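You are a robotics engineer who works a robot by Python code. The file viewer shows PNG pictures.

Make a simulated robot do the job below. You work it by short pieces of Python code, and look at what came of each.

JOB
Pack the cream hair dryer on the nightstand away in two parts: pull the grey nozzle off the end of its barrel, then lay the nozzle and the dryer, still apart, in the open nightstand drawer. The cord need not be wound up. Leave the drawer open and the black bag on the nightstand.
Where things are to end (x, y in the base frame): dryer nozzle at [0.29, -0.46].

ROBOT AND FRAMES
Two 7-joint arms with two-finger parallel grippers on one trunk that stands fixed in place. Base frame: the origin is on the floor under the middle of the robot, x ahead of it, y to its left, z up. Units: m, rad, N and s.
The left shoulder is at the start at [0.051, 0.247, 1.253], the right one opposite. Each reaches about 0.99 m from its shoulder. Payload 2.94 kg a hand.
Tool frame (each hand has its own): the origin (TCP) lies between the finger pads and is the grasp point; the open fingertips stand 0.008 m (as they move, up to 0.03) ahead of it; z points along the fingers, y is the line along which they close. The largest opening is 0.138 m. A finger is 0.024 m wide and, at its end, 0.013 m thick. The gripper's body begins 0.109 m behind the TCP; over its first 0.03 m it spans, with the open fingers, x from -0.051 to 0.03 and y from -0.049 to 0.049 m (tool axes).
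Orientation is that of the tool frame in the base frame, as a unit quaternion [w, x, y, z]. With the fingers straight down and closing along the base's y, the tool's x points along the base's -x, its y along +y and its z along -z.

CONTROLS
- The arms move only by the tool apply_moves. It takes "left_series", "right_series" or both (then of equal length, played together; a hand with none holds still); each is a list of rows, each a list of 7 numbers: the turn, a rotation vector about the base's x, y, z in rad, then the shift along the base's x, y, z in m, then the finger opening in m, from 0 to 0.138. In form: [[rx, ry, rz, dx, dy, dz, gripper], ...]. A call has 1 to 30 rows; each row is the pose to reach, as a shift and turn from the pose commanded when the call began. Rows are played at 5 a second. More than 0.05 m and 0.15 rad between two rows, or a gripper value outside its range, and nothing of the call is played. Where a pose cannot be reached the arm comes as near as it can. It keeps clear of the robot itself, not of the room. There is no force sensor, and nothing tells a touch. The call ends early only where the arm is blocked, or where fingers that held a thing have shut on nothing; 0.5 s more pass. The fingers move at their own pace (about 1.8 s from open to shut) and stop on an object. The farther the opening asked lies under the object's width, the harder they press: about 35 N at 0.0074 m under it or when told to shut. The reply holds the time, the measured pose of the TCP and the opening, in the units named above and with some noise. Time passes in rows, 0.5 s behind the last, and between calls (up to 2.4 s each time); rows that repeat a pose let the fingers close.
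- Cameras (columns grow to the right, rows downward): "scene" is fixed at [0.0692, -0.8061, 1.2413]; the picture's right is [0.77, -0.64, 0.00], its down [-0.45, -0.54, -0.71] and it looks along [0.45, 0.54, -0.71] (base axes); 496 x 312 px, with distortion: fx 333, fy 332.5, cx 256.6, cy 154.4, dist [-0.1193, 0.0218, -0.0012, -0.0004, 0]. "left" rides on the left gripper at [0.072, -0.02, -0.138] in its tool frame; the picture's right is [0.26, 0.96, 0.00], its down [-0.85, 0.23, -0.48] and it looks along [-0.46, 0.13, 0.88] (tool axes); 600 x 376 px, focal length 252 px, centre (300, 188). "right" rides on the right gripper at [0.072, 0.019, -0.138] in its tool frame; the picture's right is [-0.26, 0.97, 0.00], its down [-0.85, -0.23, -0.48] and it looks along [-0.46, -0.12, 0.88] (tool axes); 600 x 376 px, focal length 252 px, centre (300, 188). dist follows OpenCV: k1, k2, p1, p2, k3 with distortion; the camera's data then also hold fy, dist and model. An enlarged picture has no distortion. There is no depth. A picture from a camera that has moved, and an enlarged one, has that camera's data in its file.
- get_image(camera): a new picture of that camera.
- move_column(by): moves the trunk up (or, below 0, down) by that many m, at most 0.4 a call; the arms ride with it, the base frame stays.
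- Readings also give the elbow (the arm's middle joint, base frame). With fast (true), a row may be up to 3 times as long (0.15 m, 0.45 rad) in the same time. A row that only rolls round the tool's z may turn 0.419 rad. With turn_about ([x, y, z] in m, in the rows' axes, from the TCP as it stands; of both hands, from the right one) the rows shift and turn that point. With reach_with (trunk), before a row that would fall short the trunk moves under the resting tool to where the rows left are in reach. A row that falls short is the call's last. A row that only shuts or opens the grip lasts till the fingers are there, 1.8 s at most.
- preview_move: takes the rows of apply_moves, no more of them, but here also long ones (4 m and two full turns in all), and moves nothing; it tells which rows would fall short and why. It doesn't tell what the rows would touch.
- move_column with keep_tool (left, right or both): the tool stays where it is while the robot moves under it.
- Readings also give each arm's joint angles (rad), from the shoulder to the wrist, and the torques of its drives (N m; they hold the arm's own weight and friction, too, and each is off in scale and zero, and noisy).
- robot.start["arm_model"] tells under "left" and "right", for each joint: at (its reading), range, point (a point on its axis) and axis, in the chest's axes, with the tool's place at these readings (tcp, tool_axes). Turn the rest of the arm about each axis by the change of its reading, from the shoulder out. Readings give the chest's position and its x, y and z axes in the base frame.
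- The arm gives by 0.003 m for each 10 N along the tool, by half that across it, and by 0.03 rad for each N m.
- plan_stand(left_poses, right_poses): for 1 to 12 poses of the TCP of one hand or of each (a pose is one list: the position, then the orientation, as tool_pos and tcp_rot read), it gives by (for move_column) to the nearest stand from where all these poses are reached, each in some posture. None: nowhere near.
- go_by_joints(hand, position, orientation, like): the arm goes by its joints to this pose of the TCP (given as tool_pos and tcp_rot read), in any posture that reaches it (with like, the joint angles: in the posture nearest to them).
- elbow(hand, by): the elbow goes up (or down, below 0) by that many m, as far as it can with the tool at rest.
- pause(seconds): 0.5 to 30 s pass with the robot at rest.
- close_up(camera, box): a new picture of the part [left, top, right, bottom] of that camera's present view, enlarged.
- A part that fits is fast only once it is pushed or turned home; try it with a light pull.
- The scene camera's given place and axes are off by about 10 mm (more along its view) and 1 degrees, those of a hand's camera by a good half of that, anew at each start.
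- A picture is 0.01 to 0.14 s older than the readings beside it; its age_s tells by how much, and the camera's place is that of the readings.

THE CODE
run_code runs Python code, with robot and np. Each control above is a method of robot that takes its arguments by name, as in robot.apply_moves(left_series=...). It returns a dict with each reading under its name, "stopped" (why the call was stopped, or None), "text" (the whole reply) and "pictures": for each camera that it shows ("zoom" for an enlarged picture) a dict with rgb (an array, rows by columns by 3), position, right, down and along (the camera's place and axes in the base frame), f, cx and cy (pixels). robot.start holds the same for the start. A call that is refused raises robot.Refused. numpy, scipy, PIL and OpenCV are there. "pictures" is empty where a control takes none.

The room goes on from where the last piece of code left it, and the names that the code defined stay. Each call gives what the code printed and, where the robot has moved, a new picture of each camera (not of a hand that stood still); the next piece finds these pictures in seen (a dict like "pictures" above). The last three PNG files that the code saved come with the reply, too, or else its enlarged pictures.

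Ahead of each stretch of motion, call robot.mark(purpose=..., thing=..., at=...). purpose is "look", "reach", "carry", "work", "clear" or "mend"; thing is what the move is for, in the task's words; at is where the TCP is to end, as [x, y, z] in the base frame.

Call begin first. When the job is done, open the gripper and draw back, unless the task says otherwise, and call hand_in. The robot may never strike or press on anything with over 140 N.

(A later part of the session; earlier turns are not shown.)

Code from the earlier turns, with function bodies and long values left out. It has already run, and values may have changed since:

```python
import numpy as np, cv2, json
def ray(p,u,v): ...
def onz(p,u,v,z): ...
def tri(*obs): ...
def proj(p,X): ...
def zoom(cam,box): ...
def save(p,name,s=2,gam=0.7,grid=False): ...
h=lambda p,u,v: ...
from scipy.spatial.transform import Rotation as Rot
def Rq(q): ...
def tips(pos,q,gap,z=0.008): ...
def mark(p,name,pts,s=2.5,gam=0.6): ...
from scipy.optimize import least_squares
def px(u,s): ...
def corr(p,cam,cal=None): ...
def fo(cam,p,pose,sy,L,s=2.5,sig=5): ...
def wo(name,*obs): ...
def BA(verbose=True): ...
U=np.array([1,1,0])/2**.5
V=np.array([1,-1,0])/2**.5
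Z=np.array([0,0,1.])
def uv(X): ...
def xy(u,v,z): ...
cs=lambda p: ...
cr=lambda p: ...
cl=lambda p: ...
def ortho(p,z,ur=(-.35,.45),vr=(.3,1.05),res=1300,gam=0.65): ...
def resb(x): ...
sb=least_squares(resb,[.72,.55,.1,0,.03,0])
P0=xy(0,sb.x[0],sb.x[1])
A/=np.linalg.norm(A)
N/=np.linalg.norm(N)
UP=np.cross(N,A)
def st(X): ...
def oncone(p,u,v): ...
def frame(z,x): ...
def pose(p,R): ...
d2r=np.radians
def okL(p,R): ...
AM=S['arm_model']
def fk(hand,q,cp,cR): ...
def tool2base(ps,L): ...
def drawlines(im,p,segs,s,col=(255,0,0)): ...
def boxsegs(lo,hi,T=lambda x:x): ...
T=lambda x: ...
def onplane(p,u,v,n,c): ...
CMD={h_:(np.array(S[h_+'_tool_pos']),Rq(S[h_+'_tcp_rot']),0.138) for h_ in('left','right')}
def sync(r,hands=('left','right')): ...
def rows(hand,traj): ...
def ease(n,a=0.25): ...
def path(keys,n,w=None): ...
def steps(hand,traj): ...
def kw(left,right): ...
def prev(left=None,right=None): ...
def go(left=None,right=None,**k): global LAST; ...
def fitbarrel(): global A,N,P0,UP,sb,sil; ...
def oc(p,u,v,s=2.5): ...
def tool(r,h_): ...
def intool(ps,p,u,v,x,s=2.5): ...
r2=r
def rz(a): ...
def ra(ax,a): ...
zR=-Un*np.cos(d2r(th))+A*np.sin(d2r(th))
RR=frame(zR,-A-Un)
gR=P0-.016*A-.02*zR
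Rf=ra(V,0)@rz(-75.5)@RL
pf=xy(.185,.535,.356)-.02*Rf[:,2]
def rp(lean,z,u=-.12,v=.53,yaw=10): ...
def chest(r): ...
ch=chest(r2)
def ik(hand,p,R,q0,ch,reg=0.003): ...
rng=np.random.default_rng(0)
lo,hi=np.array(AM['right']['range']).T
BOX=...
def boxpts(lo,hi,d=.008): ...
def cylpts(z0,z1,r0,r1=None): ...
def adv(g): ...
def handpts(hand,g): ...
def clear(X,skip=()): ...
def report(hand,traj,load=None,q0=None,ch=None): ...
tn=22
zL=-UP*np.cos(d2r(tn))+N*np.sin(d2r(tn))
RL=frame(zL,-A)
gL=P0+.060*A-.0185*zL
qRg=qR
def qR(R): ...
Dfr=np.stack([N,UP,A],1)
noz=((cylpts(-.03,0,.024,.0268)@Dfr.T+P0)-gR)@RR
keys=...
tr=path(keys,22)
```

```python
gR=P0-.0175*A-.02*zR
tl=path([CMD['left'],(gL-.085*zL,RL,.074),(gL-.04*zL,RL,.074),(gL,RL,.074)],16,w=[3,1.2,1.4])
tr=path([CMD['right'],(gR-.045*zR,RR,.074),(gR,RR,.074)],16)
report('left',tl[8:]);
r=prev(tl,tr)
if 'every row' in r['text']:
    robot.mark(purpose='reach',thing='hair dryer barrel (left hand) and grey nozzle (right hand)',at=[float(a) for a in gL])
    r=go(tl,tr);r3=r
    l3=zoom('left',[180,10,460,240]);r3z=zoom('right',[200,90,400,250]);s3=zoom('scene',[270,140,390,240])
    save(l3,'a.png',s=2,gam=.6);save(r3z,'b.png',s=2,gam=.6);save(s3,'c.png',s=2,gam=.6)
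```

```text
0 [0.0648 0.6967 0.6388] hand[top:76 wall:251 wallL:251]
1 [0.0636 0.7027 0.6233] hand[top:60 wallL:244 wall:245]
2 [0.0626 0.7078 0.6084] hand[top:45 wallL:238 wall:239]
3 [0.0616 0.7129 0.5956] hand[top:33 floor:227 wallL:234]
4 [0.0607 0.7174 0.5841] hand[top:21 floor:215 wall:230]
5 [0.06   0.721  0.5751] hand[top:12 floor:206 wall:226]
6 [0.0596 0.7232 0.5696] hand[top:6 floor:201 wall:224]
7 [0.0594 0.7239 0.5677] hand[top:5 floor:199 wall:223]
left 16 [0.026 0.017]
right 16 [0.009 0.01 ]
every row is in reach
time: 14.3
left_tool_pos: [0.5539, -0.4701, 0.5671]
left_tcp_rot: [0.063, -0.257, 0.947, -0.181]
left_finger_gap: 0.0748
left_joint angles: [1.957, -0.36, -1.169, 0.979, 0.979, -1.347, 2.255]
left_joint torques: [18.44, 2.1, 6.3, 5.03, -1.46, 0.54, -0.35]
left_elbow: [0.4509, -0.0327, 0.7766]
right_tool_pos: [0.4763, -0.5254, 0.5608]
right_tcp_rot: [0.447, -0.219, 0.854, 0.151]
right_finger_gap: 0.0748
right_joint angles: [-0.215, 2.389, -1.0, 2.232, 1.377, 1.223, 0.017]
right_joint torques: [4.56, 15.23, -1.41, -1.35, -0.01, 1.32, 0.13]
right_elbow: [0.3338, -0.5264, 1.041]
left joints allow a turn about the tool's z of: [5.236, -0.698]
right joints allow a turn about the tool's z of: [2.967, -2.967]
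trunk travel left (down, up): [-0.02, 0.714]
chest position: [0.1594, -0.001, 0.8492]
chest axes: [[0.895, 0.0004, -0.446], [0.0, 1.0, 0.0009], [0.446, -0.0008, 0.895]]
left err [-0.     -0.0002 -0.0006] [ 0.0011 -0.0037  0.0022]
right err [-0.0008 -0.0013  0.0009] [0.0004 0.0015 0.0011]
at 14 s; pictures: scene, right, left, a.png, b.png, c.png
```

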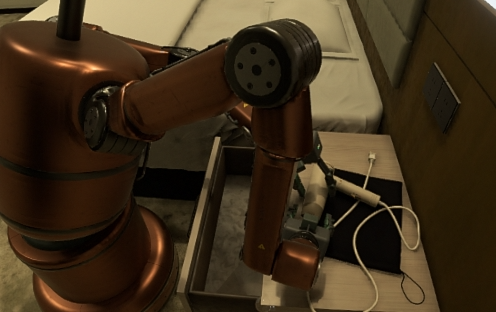

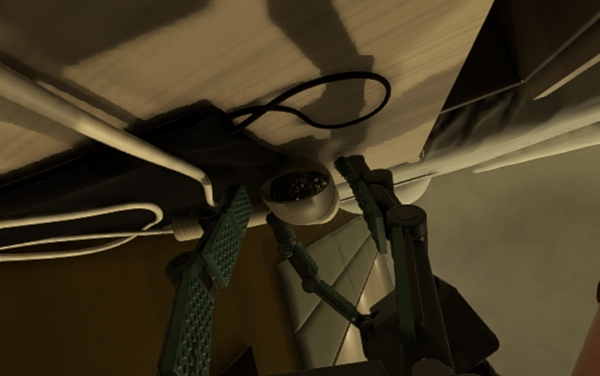

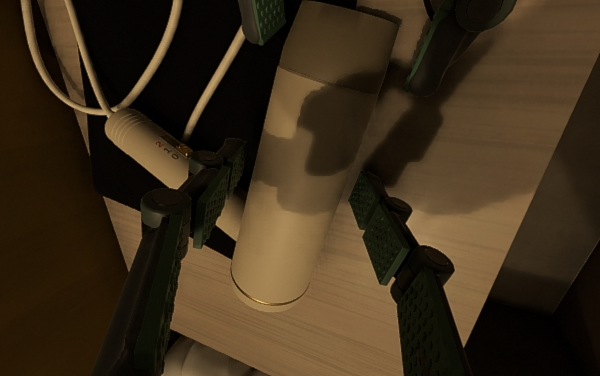

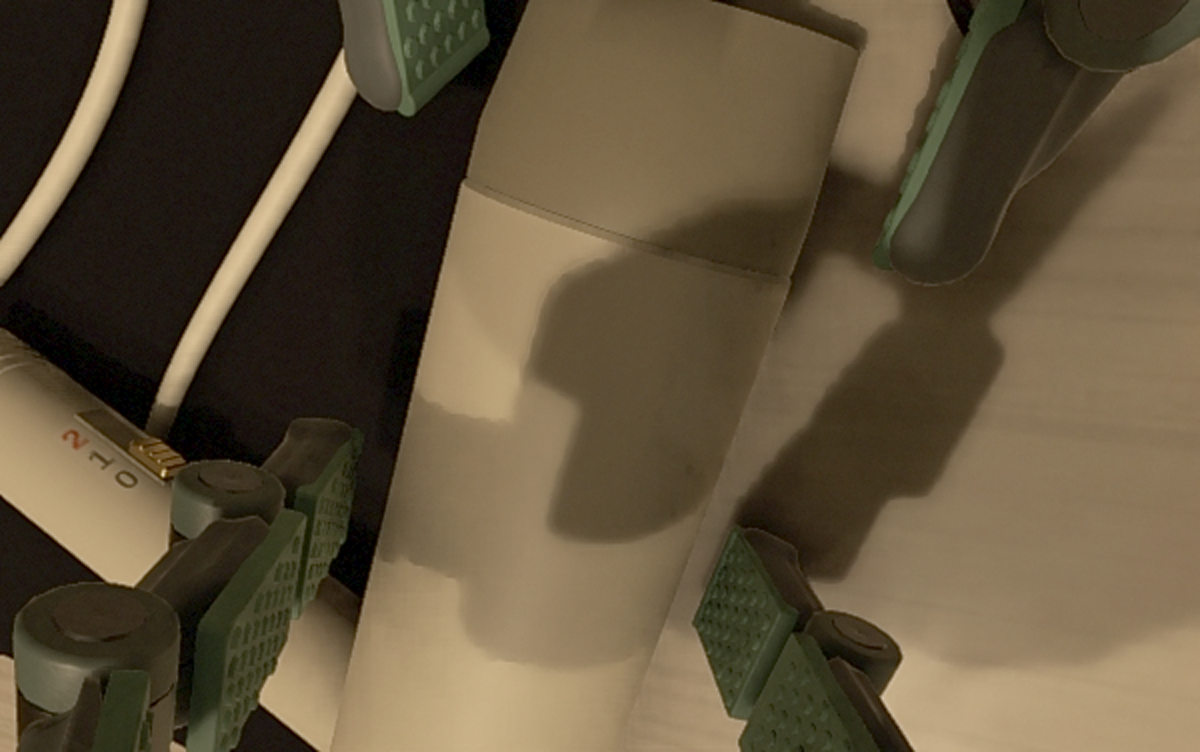

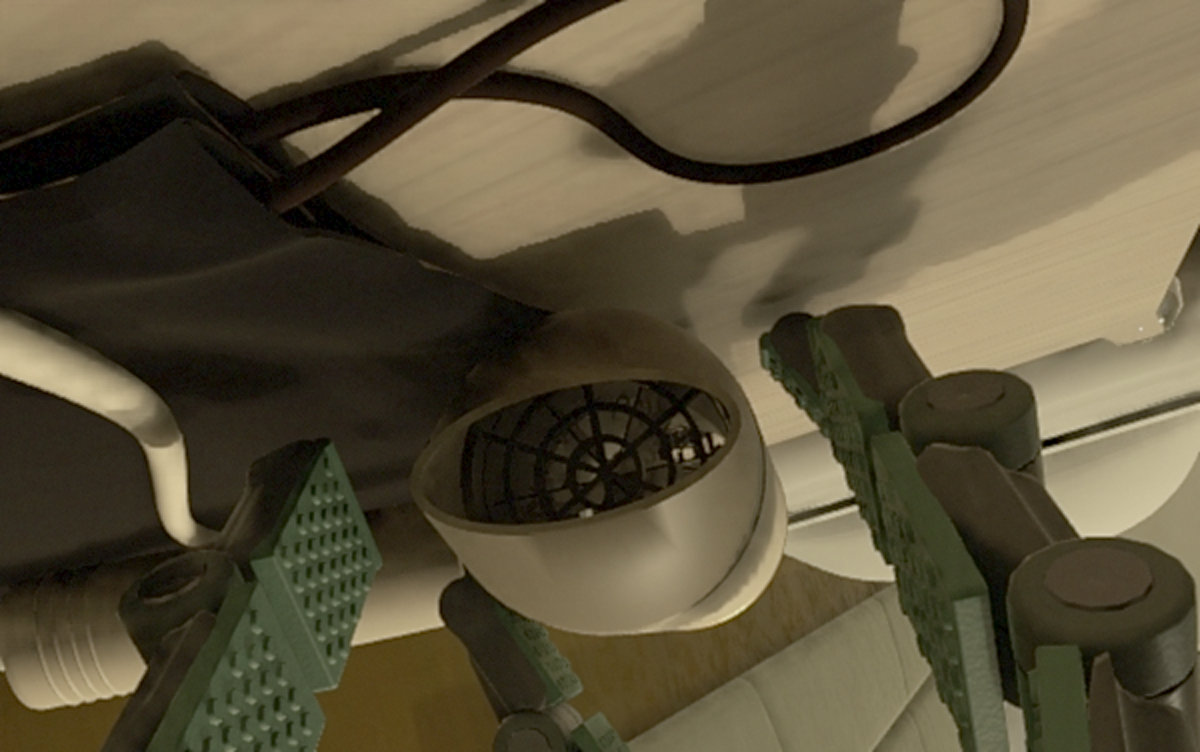

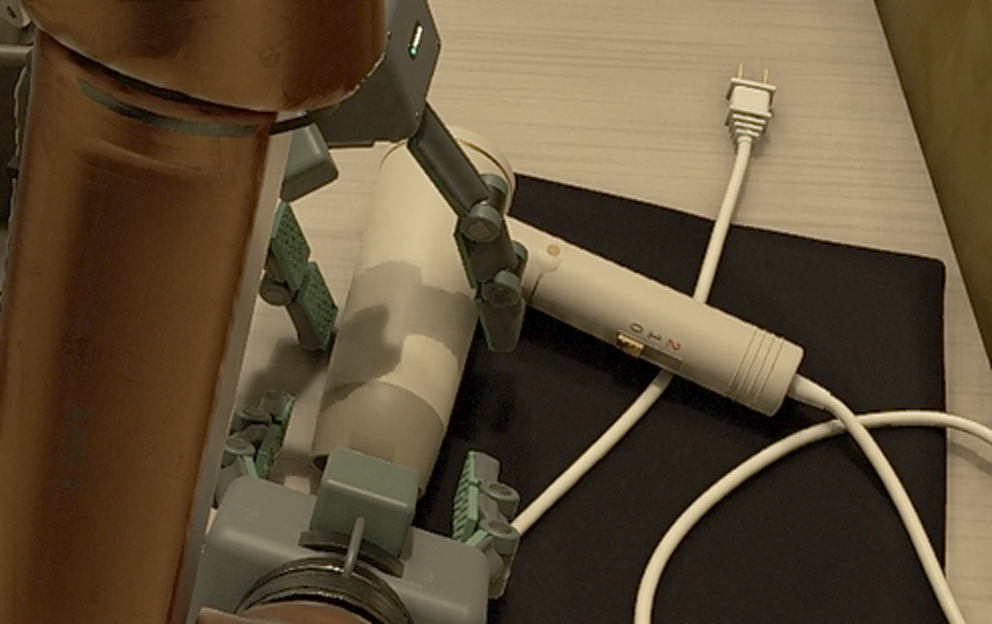

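```python
H=lambda p,u,v,s=2:(p,px(u,s),px(v,s))
a,e=tri(H(cl(l3),411,115),H(cr(r3z),382,566));print('R far upper tip',st(a),e)
a,e=tri(H(cl(l3),491,39),H(cr(r3z),331,440));print('R far lower tip',st(a),e)
print('R near upper tip',st(onplane(cl(l3),876/2,264/2,UP,P0@UP+.008)))
a,e=tri(H(cl(l3),734,528),H(cr(r3z),760,340));print('L near tip',st(a),e)
print('seam',oc(cl(l3),560,219,2),oc(cl(l3),700,258,2))
for u,v in[(462,190),(412,395),(350,660),(790,290),(712,500),(650,670)]:
    o,d=ray(*H(cl(l3),u,v));n=np.cross(A,d);n/=np.linalg.norm(n);t=np.linalg.lstsq(np.stack([A,-d],1),o-P0,rcond=None)[0][0]
    print(round(t,3),round(abs((o-P0)@n)-sb.x[4]-sb.x[5]*t,4))
print('tip',[st(onplane(cr(r3z),u/2,v/2,A,P0@A-.03)) for u,v in[(412,488),(741,412),(575,377),(585,520)]])
```

```text
R far upper tip [-0.0077  0.0381  0.0045] [0.001, 0.001]
R far lower tip [-0.022   0.0362 -0.0146] [0.001, 0.001]
R near upper tip [-0.0076 -0.0384  0.008 ]
L near tip [ 0.0466 -0.0333 -0.0233] [0.0012, 0.0012]
seam [ 0.0049  0.0275 -0.0513] [ 0.004  -0.0038 -0.0593]
0.0 -0.0017
0.033 -0.0015
0.091 -0.0017
-0.0 0.0017
0.035 0.0017
0.072 0.0019
tip [array([-0.03  ,  0.0247, -0.0022]), array([-0.03  , -0.0231,  0.0012]), array([-0.03  , -0.0023, -0.0105]), array([-0.03  ,  0.0019,  0.0094])]
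at 14 s; pictures: none, as the robot has not moved
```

```python
gL2=gL+.0012*RL[:,1];gR2=gR+.0012*A
robot.mark(purpose='reach',thing='hair dryer barrel (left hand) and grey nozzle (right hand)',at=[float(a) for a in gR2])
r=go([(gL2,RL,g) for g in(.064,.052,.044,.044)],[(gR2,RR,g) for g in(.068,.056,.044,.040)]);r4=r
l4=zoom('left',[180,0,460,230]);r4z=zoom('right',[200,90,400,250])
save(l4,'a.png',s=2,gam=.6);save(r4z,'b.png',s=2,gam=.6)
```

```text
time: 16.0
left_tool_pos: [0.5521, -0.468, 0.5673]
left_tcp_rot: [0.063, -0.257, 0.947, -0.183]
left_finger_gap: 0.0577
left_joint angles: [1.951, -0.351, -1.171, 0.997, 0.974, -1.353, 2.262]
left_joint torques: [18.14, 1.42, 5.51, 5.01, -0.82, 0.21, -0.43]
left_elbow: [0.4516, -0.03, 0.7778]
right_tool_pos: [0.4781, -0.5251, 0.5622]
right_tcp_rot: [0.449, -0.22, 0.853, 0.149]
right_finger_gap: 0.0515
right_joint angles: [-0.213, 2.391, -1.0, 2.236, 1.381, 1.223, 0.012]
right_joint torques: [5.64, 14.5, -1.18, -1.56, 0.04, 1.25, 0.14]
right_elbow: [0.3312, -0.5267, 1.0432]
left joints allow a turn about the tool's z of: [5.236, -0.698]
right joints allow a turn about the tool's z of: [2.967, -2.967]
trunk travel left (down, up): [-0.02, 0.714]
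chest position: [0.1593, -0.0009, 0.8492]
chest axes: [[0.8951, 0.0004, -0.4458], [0.0, 1.0, 0.0007], [0.4458, -0.0006, 0.8951]]
left err [-0.0013  0.0009  0.    ] [-0.0027 -0.0047  0.002 ]
right err [-0.     -0.0016  0.0023] [-0.0028 -0.004   0.0008]
at 16 s; pictures: scene, right, left, a.png, b.png
```

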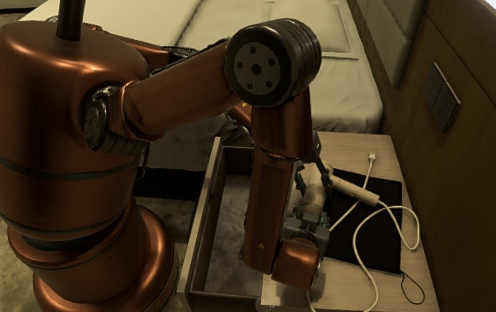

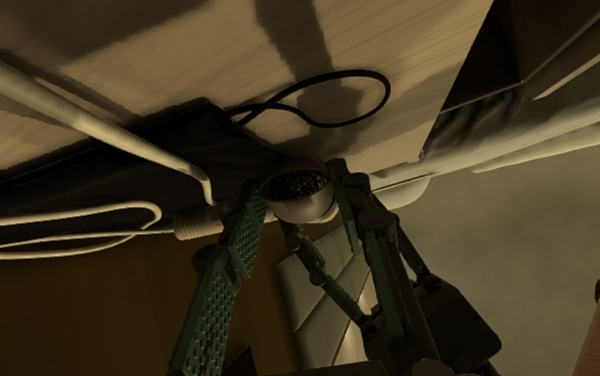

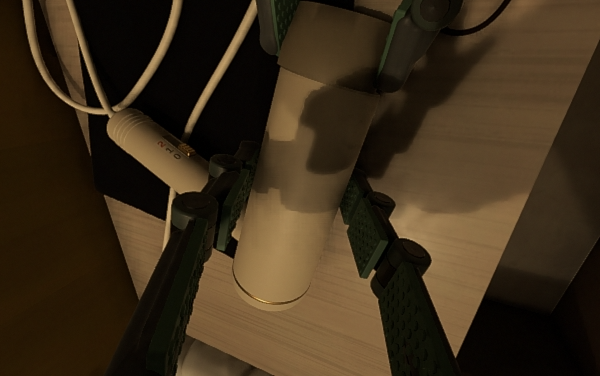

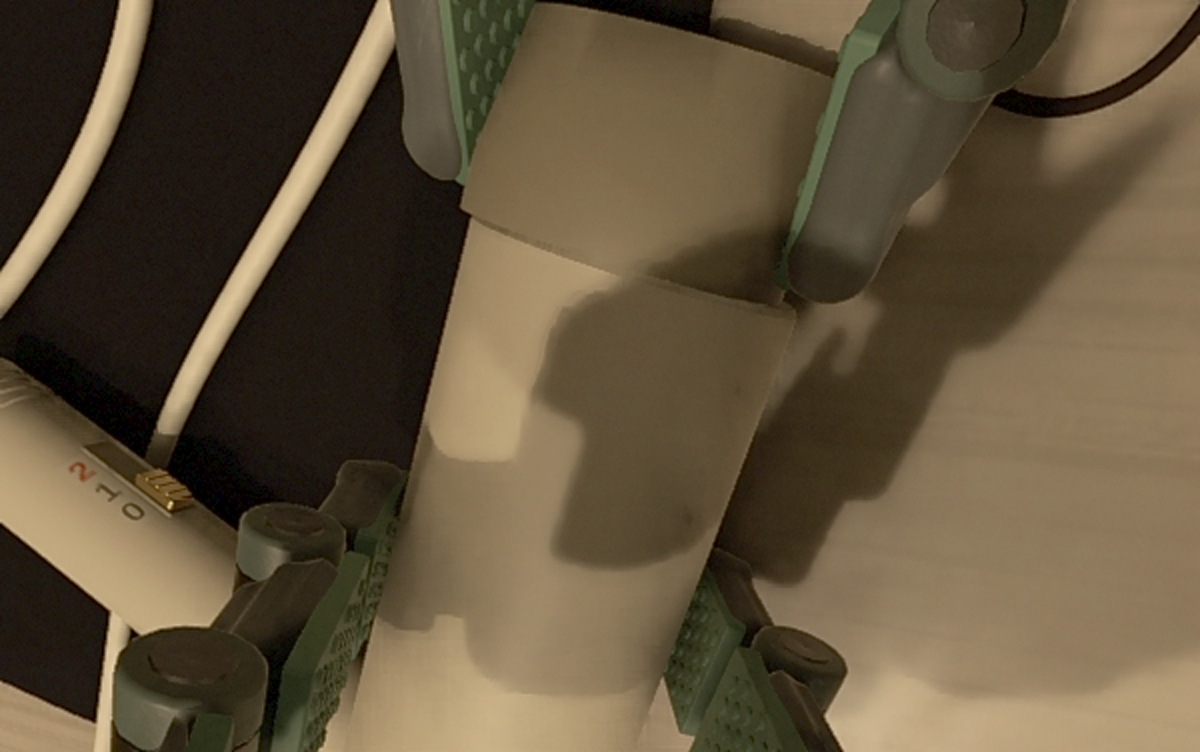

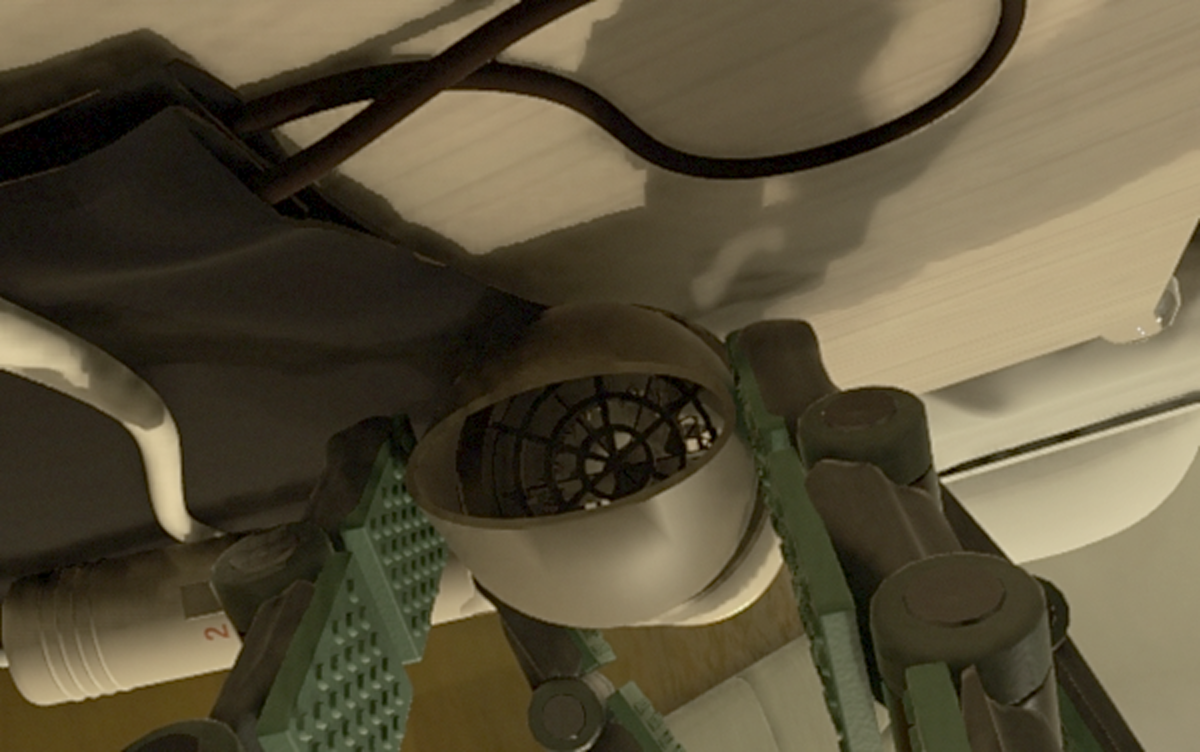

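```python
ds=[.002,.006,.011,.017,.025,.033,.040,.044]
tr=[(gR2-d*A+Z*max(0,d-.02)*.3,RR,.040) for d in ds]
robot.mark(purpose='work',thing='grey nozzle',at=[float(a) for a in tr[-1][0]])
r=go(None,tr);r5=r
l5=robot.get_image(camera='left')['pictures']['left'];r5z=zoom('right',[200,90,400,250]);s5=zoom('scene',[270,140,390,240])
save(l5,'a.png',s=2,gam=.6);save(r5z,'b.png',s=2,gam=.6);save(s5,'c.png',s=2,gam=.6)
```

```text
time: 18.0
left_tool_pos: [0.552, -0.468, 0.5673]
left_tcp_rot: [0.065, -0.258, 0.947, -0.182]
left_finger_gap: 0.0577
left_joint angles: [1.951, -0.353, -1.171, 0.997, 0.972, -1.353, 2.264]
left_joint torques: [17.84, 0.85, 5.9, 5.08, -0.77, 0.29, -0.37]
left_elbow: [0.4516, -0.03, 0.7778]
right_tool_pos: [0.4397, -0.5479, 0.5671]
right_tcp_rot: [0.448, -0.221, 0.853, 0.149]
right_finger_gap: 0.0515
right_joint angles: [-0.234, 2.374, -1.11, 2.203, 1.307, 1.326, 0.0]
right_joint torques: [3.56, 14.68, -2.11, -1.78, 0.02, 1.37, 0.2]
right_elbow: [0.3267, -0.5315, 1.0387]
right joints allow a turn about the tool's z of: [2.967, -2.967]
trunk travel left (down, up): [-0.02, 0.714]
chest position: [0.1593, -0.0009, 0.8492]
chest axes: [[0.8951, 0.0003, -0.4458], [0.0, 1.0, 0.0007], [0.4458, -0.0006, 0.8951]]
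right err [-0.0005 -0.0021  0.001 ] [-0.0041 -0.0026  0.0028]
at 18 s; pictures: scene, right, a.png, b.png, c.png
```

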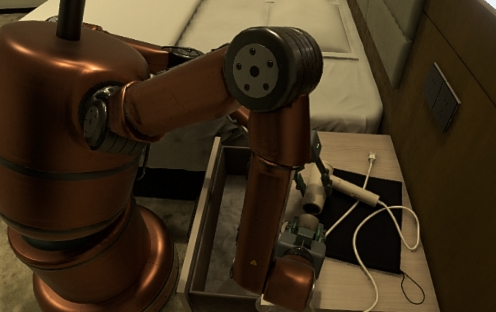

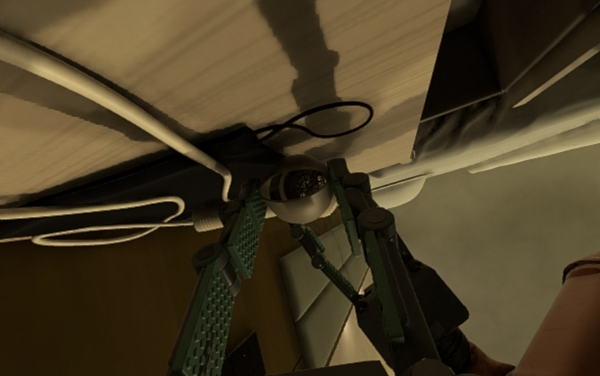

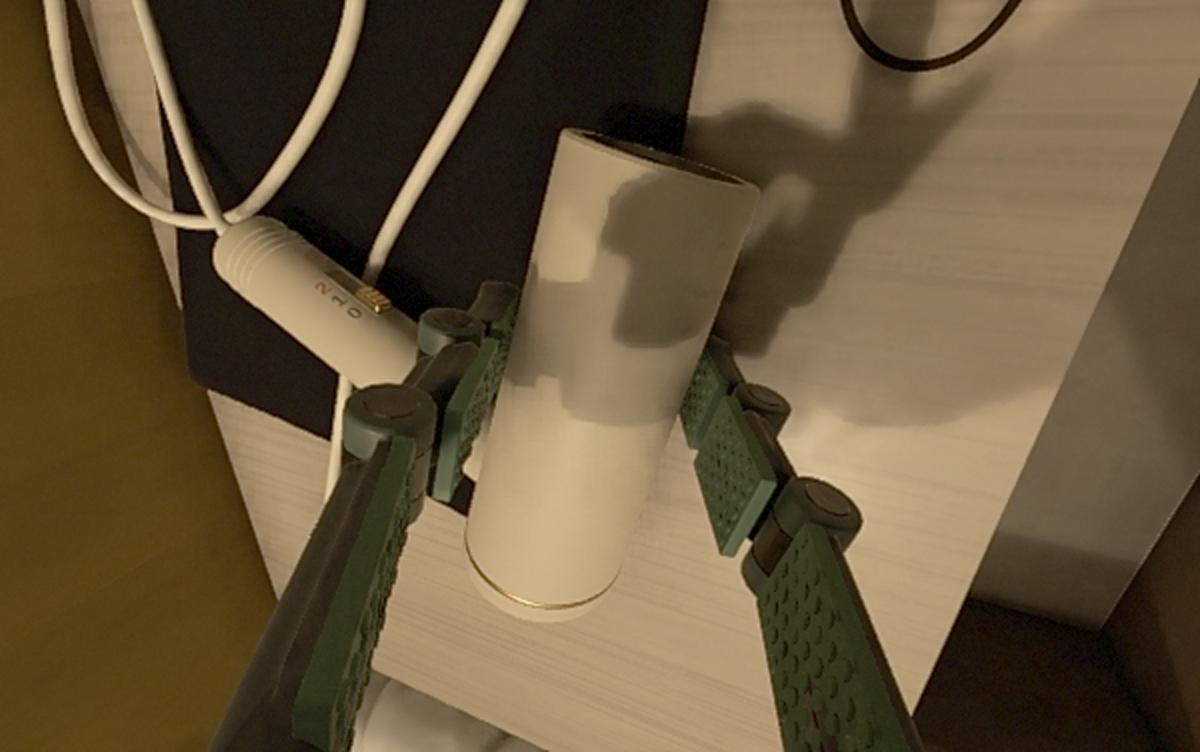

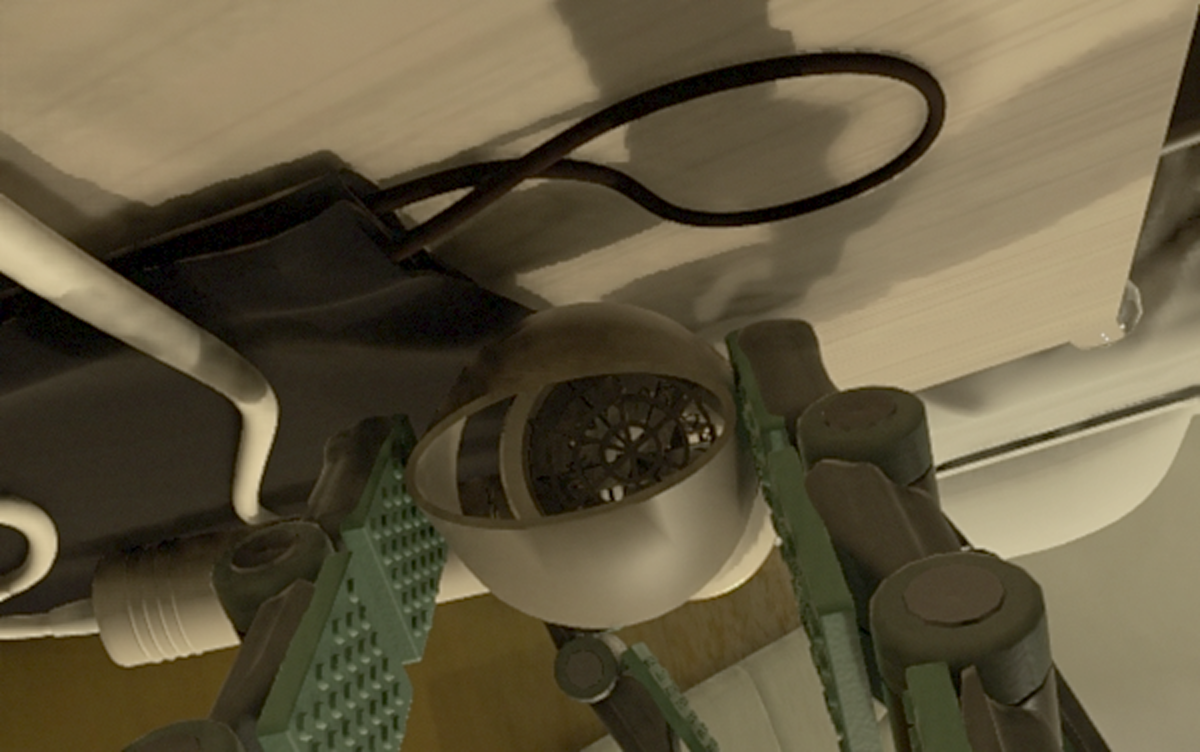

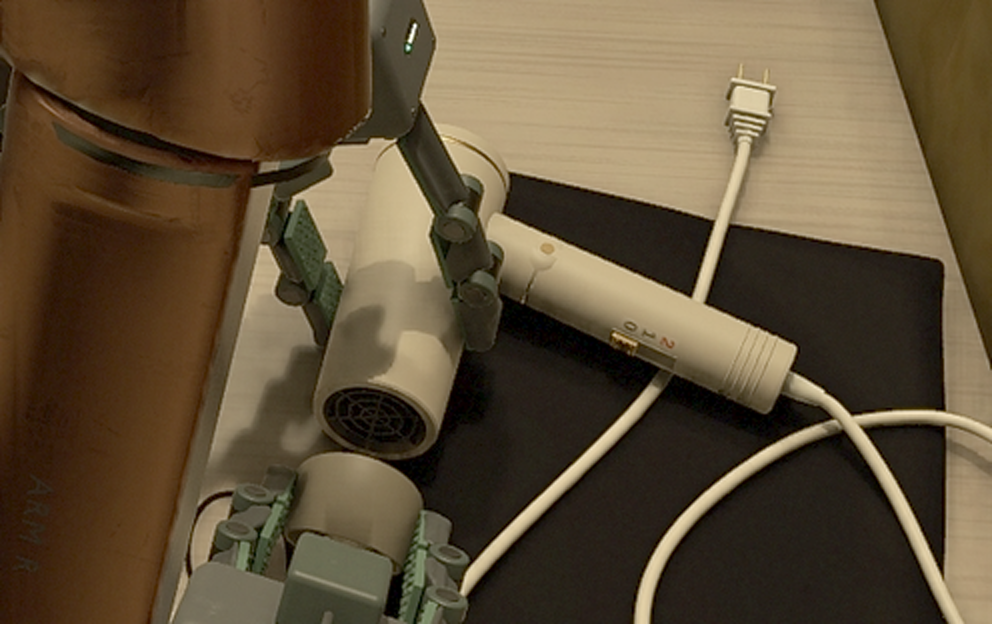

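```python
pR5=tool(r5,'right');ch=chest(r5)
tipc=np.mean([onplane(cr(r5z),u/2,v/2,A,(pR5[0]@A)+(P0-.03*A-gR2)@A) for u,v in[(408,482),(738,410)]],0)
print('tip centre in tool',(tipc-pR5[0])@pR5[1],'expected',(P0-.03*A-gR2)@RR)
noz=((cylpts(-.03,0,.02,.0268)@Dfr.T+P0)-gR2)@RR
nb=(P0-gR2)@RR;print('base centre in tool',nb,A@RR)
for fl,fz in((20,.349),(27,.346),(33,.343)):
  for yaw in(0,10):
    keys=[CMD['right'],(*rp(-55,.578,-.075,.625,0),.04),(*rp(-48,.53,-.095,.532,0),.04),(*rp(-30,.44,-.105,.528,0),.04),(*rp(-5,.385,-.113,.528,0),.04),(*rp(fl,fz,-.12,.53,yaw),.04)]
    tr=path(keys,22)
    print(fl,yaw,robot.preview_move(**kw(None,tr))['text'])
report('right',tr,noz,np.array(r5['right_joint angles']),ch)
```

```text
tip centre in tool [0.0081 0.003  0.009 ] expected [ 0.0079 -0.      0.0088]
base centre in tool [-0.0093 -0.      0.0334] [-0.5736  0.      0.8192]
20 0 right hand would fall short: row 13, 14, 15, 17 (row 13: joint 3, 4 at its end (1 is at the shoulder); short by 0.008 m and 0.052 rad; another posture of the arm reaches the last pose; with reach_with the robot looks for a place from which the rows are in reach)
20 10 right hand would fall short: row 13, 14, 15, 16 (row 13: joint 3, 4 at its end (1 is at the shoulder); short by 0.011 m and 0.087 rad; another posture of the arm reaches the last pose; with reach_with the robot looks for a place from which the rows are in reach)
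27 0 right hand would fall short: row 12, 13, 14, 16 (row 12: joint 3, 4 at its end (1 is at the shoulder); short by 0.006 m and 0.035 rad; another posture of the arm reaches the last pose; with reach_with the robot looks for a place from which the rows are in reach)
27 10 right hand would fall short: row 12, 13, 14, 16 (row 12: joint 3, 4 at its end (1 is at the shoulder); short by 0.007 m and 0.052 rad; another posture of the arm reaches the last pose; with reach_with the robot looks for a place from which the rows are in reach)
33 0 right hand would fall short: row 12, 13, 14, 15, 16 (row 12: joint 3, 4 at its end (1 is at the shoulder); short by 0.014 m and 0.105 rad; another posture of the arm reaches the last pose; with reach_with the robot looks for a place from which the rows are in reach)
33 10 right hand would fall short: row 12, 13, 14, 15, 22 (row 12: joint 3, 4 at its end (1 is at the shoulder); short by 0.015 m and 0.105 rad; another posture of the arm reaches the last pose; with reach_with the robot looks for a place from which the rows are in reach)
0 [-0.0757  0.6929  0.5691] hand[top:21 guardR:28 wallR:99] load[top:12 wallR:146 guardR:171] q[-0.24  2.38 -1.11  2.2   1.29  1.33 -0.  ] e0.000 el[ 0.33 -0.53  1.04]
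1 [-0.0788  0.6803  0.5765] hand[top:29 guardR:34 wallR:107] load[top:19 wallR:148 guardR:164] q[-0.25  2.39 -1.14  2.2   1.23  1.37 -0.04] e0.000 el[ 0.33 -0.53  1.04]
2 [-0.0835  0.6602  0.5846] hand[top:38 guardR:43 wallR:117] load[top:27 wallR:149 guardR:155] q[-0.26  2.42 -1.18  2.2   1.15  1.41 -0.09] e0.000 el[ 0.33 -0.52  1.04]
3 [-0.0894  0.6339  0.5892] hand[top:43 guardR:49 wallR:126] load[top:31 guardR:146 wallR:147] q[-0.27  2.44 -1.22  2.23  1.08  1.43 -0.18] e0.000 el[ 0.34 -0.52  1.05]
4 [-0.0964  0.5995  0.5855] hand[top:39 guardR:48 wallR:127] load[top:27 guardR:137 wallR:139] q[-0.28  2.44 -1.28  2.31  1.07  1.41 -0.29] e0.000 el[ 0.34 -0.52  1.05]
5 [-0.1039  0.5581  0.5688] hand[top:22 guardR:48 front:113] load[top:28 wallR:121 front:128] q[-0.31  2.41 -1.31  2.4   1.07  1.35 -0.42] e0.000 el[ 0.33 -0.53  1.04]
6 [-0.1094  0.5329  0.5468] hand[top:24 guardR:60 front:80] load[top:41 wallF:94 front:95] q[-0.32  2.37 -1.3   2.45  1.11  1.26 -0.5 ] e0.000 el[ 0.33 -0.54  1.03]
7 [-0.1122  0.53    0.5194] hand[top:21 guardR:47 wallF:65] load[top:43 wallF:77 front:85] q[-0.31  2.35 -1.24  2.47  1.21  1.13 -0.54] e0.000 el[ 0.32 -0.54  1.03]
8 [-0.1142  0.5285  0.4842] hand[top:22 guardR:32 wallF:47] load[top:53 wallF:68 wallR:78] q[-0.29  2.32 -1.15  2.5   1.38  0.93 -0.61] e0.000 el[ 0.32 -0.55  1.02]
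9 [-0.115   0.528   0.4567] hand[top:23 guardR:31 wallF:45] load[wallF:68 top:69 wallR:73] q[-0.84  2.54 -0.67  2.51  1.7   1.12 -0.69] e0.001 el[ 0.42 -0.5   0.96]
10 [-0.115   0.528   0.4396] hand[top:20 guardR:38 wallF:45] load[floor:64 wallF:68 wallR:70] q[-0.85  2.57 -0.58  2.51  1.85  1.   -0.71] e0.008 el[ 0.43 -0.49  0.96]
11 [-0.1149  0.528   0.4255] hand[top:19 wallF:45 guardR:48] load[floor:50 wallR:67 wallF:68] q[-0.81  2.57 -0.48  2.51  2.04  0.82 -0.78] e0.013 el[ 0.43 -0.49  0.97]
12 [-0.1148  0.528   0.4138] hand[top:19 wallF:45 guardR:56] load[floor:38 wallR:64 wallF:68] q[-0.42  2.33 -0.46  2.51  2.78  0.4  -1.45] e0.001 el[ 0.35 -0.54  1.01]
13 [-0.1147  0.528   0.4037] hand[top:19 wallF:45 floor:49] load[floor:28 wallR:62 wallF:68] q[-0.7   2.52 -0.22  2.5   2.86  0.5  -1.33] e0.000 el[ 0.42 -0.49  0.99]
14 [-0.1144  0.528   0.3942] hand[top:20 floor:39 wallF:45] load[floor:20 wallR:60 wallF:68] q[-0.77  2.57 -0.18  2.47  2.86  0.5  -1.3 ] e0.024 el[ 0.43 -0.48  0.97]
15 [-0.1138  0.528   0.3853] hand[top:20 floor:29 wallF:44] load[floor:13 wallR:58 wallF:68] q[-0.81  2.57 -0.17  2.43  2.86  0.47 -1.32] e0.052 el[ 0.44 -0.48  0.96]
16 [-0.1129  0.528   0.3772] hand[floor:20 top:21 wallF:39] load[floor:8 wallR:58 wallF:68] q[-0.84  2.57 -0.16  2.4   2.86  0.44 -1.35] e0.082 el[ 0.44 -0.49  0.96]
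17 [-0.1119  0.5281  0.3704] hand[floor:13 top:22 wallF:34] load[floor:3 wallR:57 wallF:68] q[-0.87  2.57 -0.16  2.37  2.86  0.42 -1.38] e0.110 el[ 0.44 -0.49  0.95]
18 [-0.1109  0.5281  0.3653] hand[floor:8 top:24 wallF:31] load[floor:1 wallR:56 wallF:69] q[-0.89  2.57 -0.15  2.35  2.86  0.41 -1.41] e0.134 el[ 0.44 -0.49  0.95]
19 [-0.11    0.5281  0.3621] hand[floor:6 top:26 wallF:28] load[floor:0 wallR:54 wallF:69] q[-0.91  2.57 -0.16  2.34  2.86  0.42 -1.44] e0.154 el[ 0.44 -0.49  0.94]
20 [-0.1095  0.5281  0.3603] hand[floor:4 wallF:25 top:28] load[floor:0 wallR:53 wallF:70] q[-0.92  2.57 -0.16  2.33  2.86  0.42 -1.46] e0.166 el[ 0.44 -0.49  0.94]
21 [-0.1093  0.5281  0.3598] hand[floor:4 wallF:25 top:29] load[floor:0 wallR:53 wallF:70] q[-0.92  2.57 -0.16  2.33  2.86  0.43 -1.47] e0.170 el[ 0.44 -0.49  0.94]
at 18 s; pictures: scene
```

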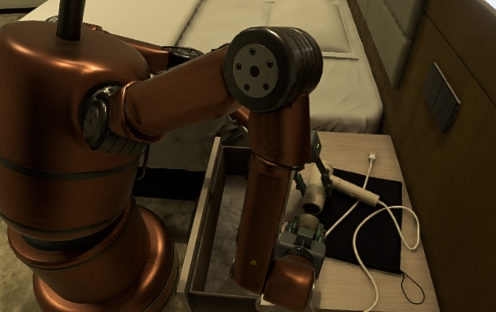

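```python
def chest_at(d):
    f=(.4-d)/.4;pit=.047+f*(.462-.047)
    return np.array([.019+.356*(np.sin(pit)-.047),-.001,.849+d]),Rot.from_rotvec([0,pit,0]).as_matrix()
keys=[CMD['right'],(*rp(-55,.578,-.075,.625,0),.04),(*rp(-48,.53,-.095,.532,0),.04),(*rp(-30,.44,-.105,.528,0),.04),(*rp(-5,.385,-.113,.528,0),.04),(*rp(27,.346,-.12,.53,5),.04)]
tr=path(keys,14)
Rf=ra(V,0)@rz(-75.5)@RL;pf=xy(.185,.535,.356)-.0185*Rf[:,2]
for d in(.08,.12,.16):
    print('raise',d);c=chest_at(d)
    q=np.array(r5['right_joint angles'])
    for p,R,g in tr:
        q,e=ik('right',p,R,q,c);print('  ',np.round(q,2),round(e,3))
    q,e=ik('left',pf,Rf,np.array(r5['left_joint angles'])-[0,0,0,0,0,0,1],c);pts,_=fk('left',q,*c);print(' left',np.round(q,2),round(e,4),np.linalg.norm(pts[5]-pts[1]))
```

```text
raise 0.08
   [-0.23  2.11 -0.96  2.07  1.22  1.03 -0.01] 0.0
   [-0.26  2.15 -1.    2.08  1.12  1.1  -0.06] 0.0
   [-0.28  2.19 -1.07  2.17  1.09  1.12 -0.19] 0.0
   [-0.31  2.17 -1.11  2.29  1.15  1.05 -0.39] 0.0
   [-0.3   2.11 -1.1   2.34  1.24  0.9  -0.51] 0.0
   [-0.24  2.04 -1.01  2.37  1.5   0.61 -0.68] 0.0
   [-0.19  1.98 -0.83  2.38  2.15  0.33 -1.18] 0.0
   [-1.12  2.31  0.04  2.32  2.44  0.51 -1.17] 0.0
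   [-1.15  2.47  0.15  2.27  2.86  0.46 -1.37] 0.004
   [-1.15  2.57  0.11  2.24  2.86  0.42 -1.29] 0.035
   [-1.15  2.57  0.1   2.19  2.86  0.33 -1.3 ] 0.079
   [-1.15  2.57  0.08  2.15  2.86  0.26 -1.32] 0.119
   [-1.15  2.57  0.07  2.12  2.86  0.22 -1.34] 0.146
   [-1.15  2.57  0.07  2.12  2.86  0.21 -1.34] 0.156
 left [ 1.33  0.08 -1.34  1.27  1.22 -1.17  0.62] 0.0 0.6572141175286171
raise 0.12
   [-0.13  1.95 -0.98  1.99  1.15  0.88  0.03] 0.0
   [-0.16  1.99 -1.01  2.    1.04  0.94 -0.  ] 0.0
   [-0.2   2.04 -1.06  2.09  1.03  0.96 -0.14] 0.0
   [-0.23  2.02 -1.11  2.22  1.12  0.9  -0.36] 0.0
   [-0.22  1.97 -1.11  2.27  1.23  0.75 -0.49] 0.0
   [-0.14  1.89 -1.05  2.29  1.54  0.47 -0.72] 0.0
   [ 0.21  1.84 -1.19  2.26  2.4   0.22 -1.45] 0.0
   [ 1.39  1.69 -2.38  2.19  2.86  0.3  -1.78] 0.0
   [ 1.5   1.49 -2.57  2.17  2.86  0.44 -1.64] 0.024
   [ 1.44  1.39 -2.57  2.12  2.86  0.5  -1.59] 0.061
   [ 1.4   1.32 -2.57  2.06  2.86  0.51 -1.57] 0.102
   [ 1.36  1.27 -2.57  2.    2.86  0.5  -1.56] 0.139
   [ 1.34  1.24 -2.57  1.97  2.86  0.49 -1.57] 0.166
   [ 1.33  1.23 -2.57  1.95  2.86  0.49 -1.57] 0.175
 left [ 1.27 -0.01 -1.34  1.07  1.23 -1.12  0.48] 0.0 0.6867839209193992
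raise 0.16
   [-0.01  1.8  -1.07  1.89  1.07  0.78  0.07] 0.0
   [-0.04  1.85 -1.09  1.91  0.95  0.83  0.05] 0.0
   [-0.08  1.9  -1.12  2.    0.96  0.84 -0.09] 0.0
   [-0.13  1.89 -1.16  2.14  1.09  0.78 -0.32] 0.0
   [-0.12  1.84 -1.16  2.18  1.21  0.64 -0.47] 0.0
   [-0.04  1.76 -1.12  2.19  1.56  0.37 -0.76] 0.0
   [ 0.52  1.72 -1.53  2.15  2.41  0.22 -1.47] 0.0
   [ 1.16  1.58 -2.19  2.09  2.86  0.3  -1.75] 0.0
   [ 1.43  1.32 -2.57  2.06  2.86  0.45 -1.52] 0.012
   [ 1.38  1.24 -2.57  1.99  2.86  0.45 -1.48] 0.052
   [ 1.35  1.18 -2.57  1.91  2.86  0.41 -1.45] 0.094
   [ 1.32  1.12 -2.57  1.82  2.86  0.33 -1.43] 0.132
   [ 1.3   1.08 -2.57  1.74  2.86  0.24 -1.4 ] 0.158
   [ 1.3   1.07 -2.57  1.7   2.86  0.2  -1.39] 0.167
 left [ 1.2  -0.15 -1.3   0.77  1.25 -1.07  0.28] 0.0001 0.717805365534422
at 18 s; pictures: none, as the robot has not moved
```

```python
pL5=tool(r5,'left')
gp=(P0+.06*A-.0017*N-gL2)@RL;print('grip point in tool',gp)
def lp(u,v,z,yaw,roll=0,pitch=0):
    R=rz(yaw)@ra(A,-roll)@ra(N,-pitch)@RL
    return xy(u,v,z)-R@gp,R
# dryer points in tool frame
bar=cylpts(0,.151,.0268,.0315)@Dfr.T
hd=np.array([(s0+ds)*A+t*N+(h_-.07*t)*UP for t in np.linspace(.03,.168,15) for s0 in[.109-(t-.03)*.245] for ds,h_ in[(.02,0),(-.02,0),(0,.016),(0,-.016),(.014,.011),(-.014,.011),(.014,-.011),(-.014,-.011)]])
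dry=(np.vstack([bar,hd])+P0-.0017*N-gL2)@RL
print('roll test',uv(ra(A,-5)@N),uv(ra(N,-5)@A))
tl=path([CMD['left'],(*lp(.063,.722,.585,0),.044),(*lp(.14,.66,.655,-15),.044)],12,w=[1.2,2.2])
tr=path([CMD['right'],(*rp(-55,.578,-.072,.645,-6),.04),(*rp(-52,.578,-.085,.56,0),.04)],12)
report('left',tl[::3],dry);report('right',tr[::2],noz)
r=prev(tl,tr)
if 'every row' in r['text']:
    robot.mark(purpose='carry',thing='hair dryer (left hand) and grey nozzle (right hand)',at=[float(a) for a in tl[-1][0]])
    r=go(tl,tr);r6=r
```

```text
grip point in tool [-0.      0.0004  0.0179]
roll test [-0.2508  0.9641  0.0871] [ 0.9663  0.2493 -0.0646]
0 [0.0598 0.7228 0.5697] hand[top:9 floor:203 wallL:230] load[top:4 wall:104 wallL:161]
1 [0.0631 0.7175 0.596 ] hand[top:35 floor:229 wallL:236] load[top:30 wall:110 wallL:171]
2 [0.0809 0.701  0.6276] hand[top:67 wallL:234 guardL:238] load[top:62 wall:127 wallL:176]
3 [0.1248 0.6677 0.6606] hand[top:100 guardL:203 wallL:219] load[top:95 guardL:163 wall:165]
0 [-0.0756  0.694   0.5682] hand[top:20 guardR:27 wallR:98] load[top:11 wallR:146 guardR:172]
1 [-0.0816  0.6727  0.5808] hand[top:34 guardR:39 wallR:113] load[top:23 wallR:148 guardR:160]
2 [-0.0878  0.6459  0.5893] hand[top:43 guardR:49 wallR:125] load[top:31 wallR:148 guardR:149]
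3 [-0.0929  0.6179  0.5899] hand[top:44 guardR:52 wallR:129] load[top:31 guardR:141 wallR:144]
4 [-0.0974  0.5888  0.5902] hand[top:44 guardR:56 wallR:134] load[top:32 guardR:136 wallR:141]
5 [-0.1004  0.5639  0.5903] hand[top:43 guardR:63 front:130] load[top:41 guardR:134 wallR:138]
left 12 [0.023 0.057]
right 12 [0.015 0.041]
every row is in reach
time: 21.1
left_tool_pos: [0.5635, -0.3594, 0.6713]
left_tcp_rot: [0.037, -0.131, 0.973, -0.186]
left_finger_gap: 0.0577
left_joint angles: [1.923, 0.002, -1.012, 1.545, 1.134, -1.58, 2.1]
left_joint torques: [22.73, 2.9, 11.48, 5.56, -1.92, 1.08, -0.48]
left_elbow: [0.5377, 0.069, 0.7934]
right_tool_pos: [0.3253, -0.4666, 0.5911]
right_tcp_rot: [0.407, -0.342, 0.83, 0.17]
right_finger_gap: 0.0515
right_joint angles: [-0.316, 2.464, -1.347, 2.407, 1.042, 1.421, -0.389]
right_joint torques: [2.18, 13.04, -3.48, -1.13, 0.01, 1.12, 0.27]
right_elbow: [0.3463, -0.5116, 1.0501]
left joints allow a turn about the tool's z of: [5.061, -1.222]
right joints allow a turn about the tool's z of: [3.491, -2.793]
trunk travel left (down, up): [-0.02, 0.714]
chest position: [0.1594, -0.001, 0.8495]
chest axes: [[0.8951, 0.0004, -0.4458], [0.0, 1.0, 0.0009], [0.4458, -0.0008, 0.8951]]
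left err [-0.0001  0.0023 -0.0004] [0.0031 0.0002 0.0011]
right err [0.0006 0.0006 0.0008] [ 0.0068 -0.0014 -0.0018]
at 21 s; pictures: scene, right, left
```

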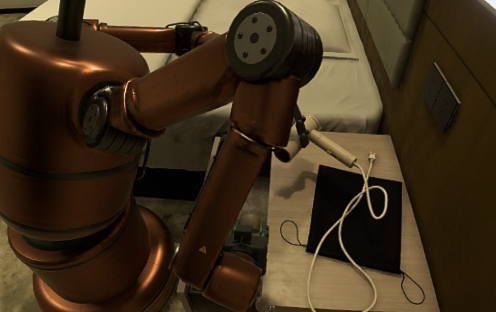

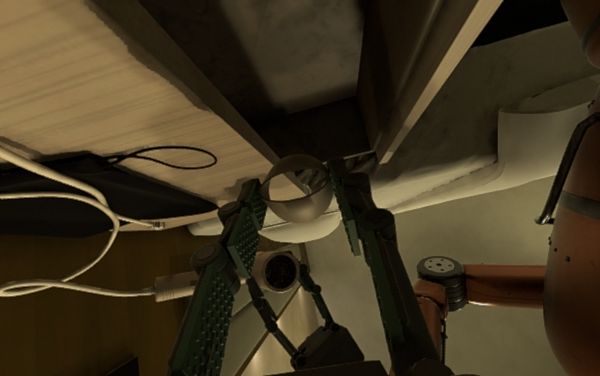

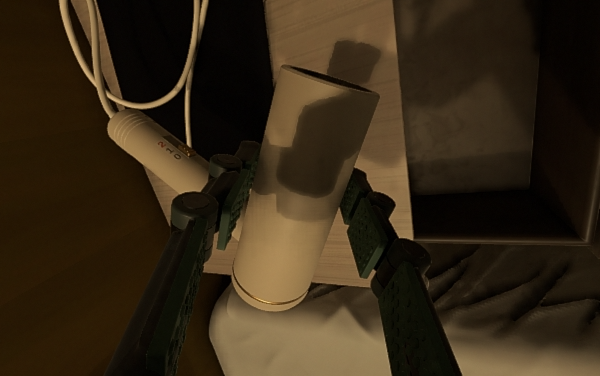

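```python
robot.mark(purpose='carry',thing='grey nozzle',at=[float(a) for a in rp(27,.346)[0]])
r=robot.move_column(by=0.12,keep_tool='both');print(r['text'],r['stopped']);r7=r
for fl,fz in((20,.349),(27,.346),(33,.343)):
  for yaw in(0,10):
    keys=[CMD['right'],(*rp(-45,.52,-.097,.53,0),.04),(*rp(-28,.44,-.107,.528,0),.04),(*rp(-3,.385,-.114,.528,0),.04),(*rp(fl,fz,-.12,.53,yaw),.04)]
    tr=path(keys,18)
    print(fl,yaw,robot.preview_move(**kw(None,tr))['text'])
print(robot.preview_move(**kw([(*lp(.19,.504,.62,-75.5),.044),(*lp(.185,.535,.356,-75.5),.044)],None))['text'])
```

```text
time: 23.8
left_tool_pos: [0.5649, -0.3596, 0.6707]
left_tcp_rot: [0.036, -0.13, 0.973, -0.186]
left_finger_gap: 0.0577
left_joint angles: [1.655, -0.042, -1.185, 1.351, 1.082, -1.325, 1.953]
left_joint torques: [24.29, 0.81, 10.06, 5.32, -1.66, 1.07, -0.46]
left_elbow: [0.4744, 0.0838, 0.8735]
right_tool_pos: [0.3249, -0.4687, 0.5907]
right_tcp_rot: [0.407, -0.345, 0.829, 0.168]
right_finger_gap: 0.0515
right_joint angles: [-0.325, 2.098, -1.026, 2.243, 1.133, 0.916, -0.302]
right_joint torques: [1.93, 17.26, 0.32, 0.34, -0.52, 1.24, 0.26]
right_elbow: [0.1947, -0.588, 1.1057]
trunk travel left (down, up): [-0.14, 0.594]
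chest position: [0.1044, -0.0004, 0.9693]
chest axes: [[0.9577, 0.0003, -0.2879], [-0.0001, 1.0, 0.0008], [0.2879, -0.0007, 0.9577]] None
20 0 right hand would fall short: row 10, 11, 12, 13, 14, 15, 16, 17, 18 (row 10: joint 3, 5 at its end (1 is at the shoulder); short by 0.003 m and 0.052 rad; another posture of the arm reaches the last pose; with reach_with the robot looks for a place from which the rows are in reach)
20 10 right hand would fall short: row 10, 11, 12, 13, 14, 15, 16, 17, 18 (row 10: joint 3, 5 at its end (1 is at the shoulder); short by 0.008 m and 0.087 rad; another posture of the arm reaches the last pose; with reach_with the robot looks for a place from which the rows are in reach)
27 0 right hand would fall short: row 10, 11, 12, 13, 14, 15, 16, 17, 18 (row 10: joint 3, 5 at its end (1 is at the shoulder); short by 0.011 m and 0.122 rad; another posture of the arm reaches the last pose; with reach_with the robot looks for a place from which the rows are in reach)
27 10 right hand would fall short: row 9, 10, 11, 12, 13, 14, 15, 16, 17, 18 (row 9: joint 3, 5 at its end (1 is at the shoulder); short by 0.005 m and 0.052 rad; another posture of the arm reaches the last pose; with reach_with the robot looks for a place from which the rows are in reach)
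33 0 right hand would fall short: row 9, 10, 11, 12, 13, 14, 15, 16, 17, 18 (row 9: joint 3, 5 at its end (1 is at the shoulder); short by 0.007 m and 0.087 rad; another posture of the arm reaches the last pose; with reach_with the robot looks for a place from which the rows are in reach)
33 10 right hand would fall short: row 9, 10, 11, 12, 13, 14, 15, 16, 17, 18 (row 9: joint 3, 5 at its end (1 is at the shoulder); short by 0.009 m and 0.087 rad; another posture of the arm reaches the last pose; with reach_with the robot looks for a place from which the rows are in reach)
every row is in reach
at 24 s; pictures: scene
```

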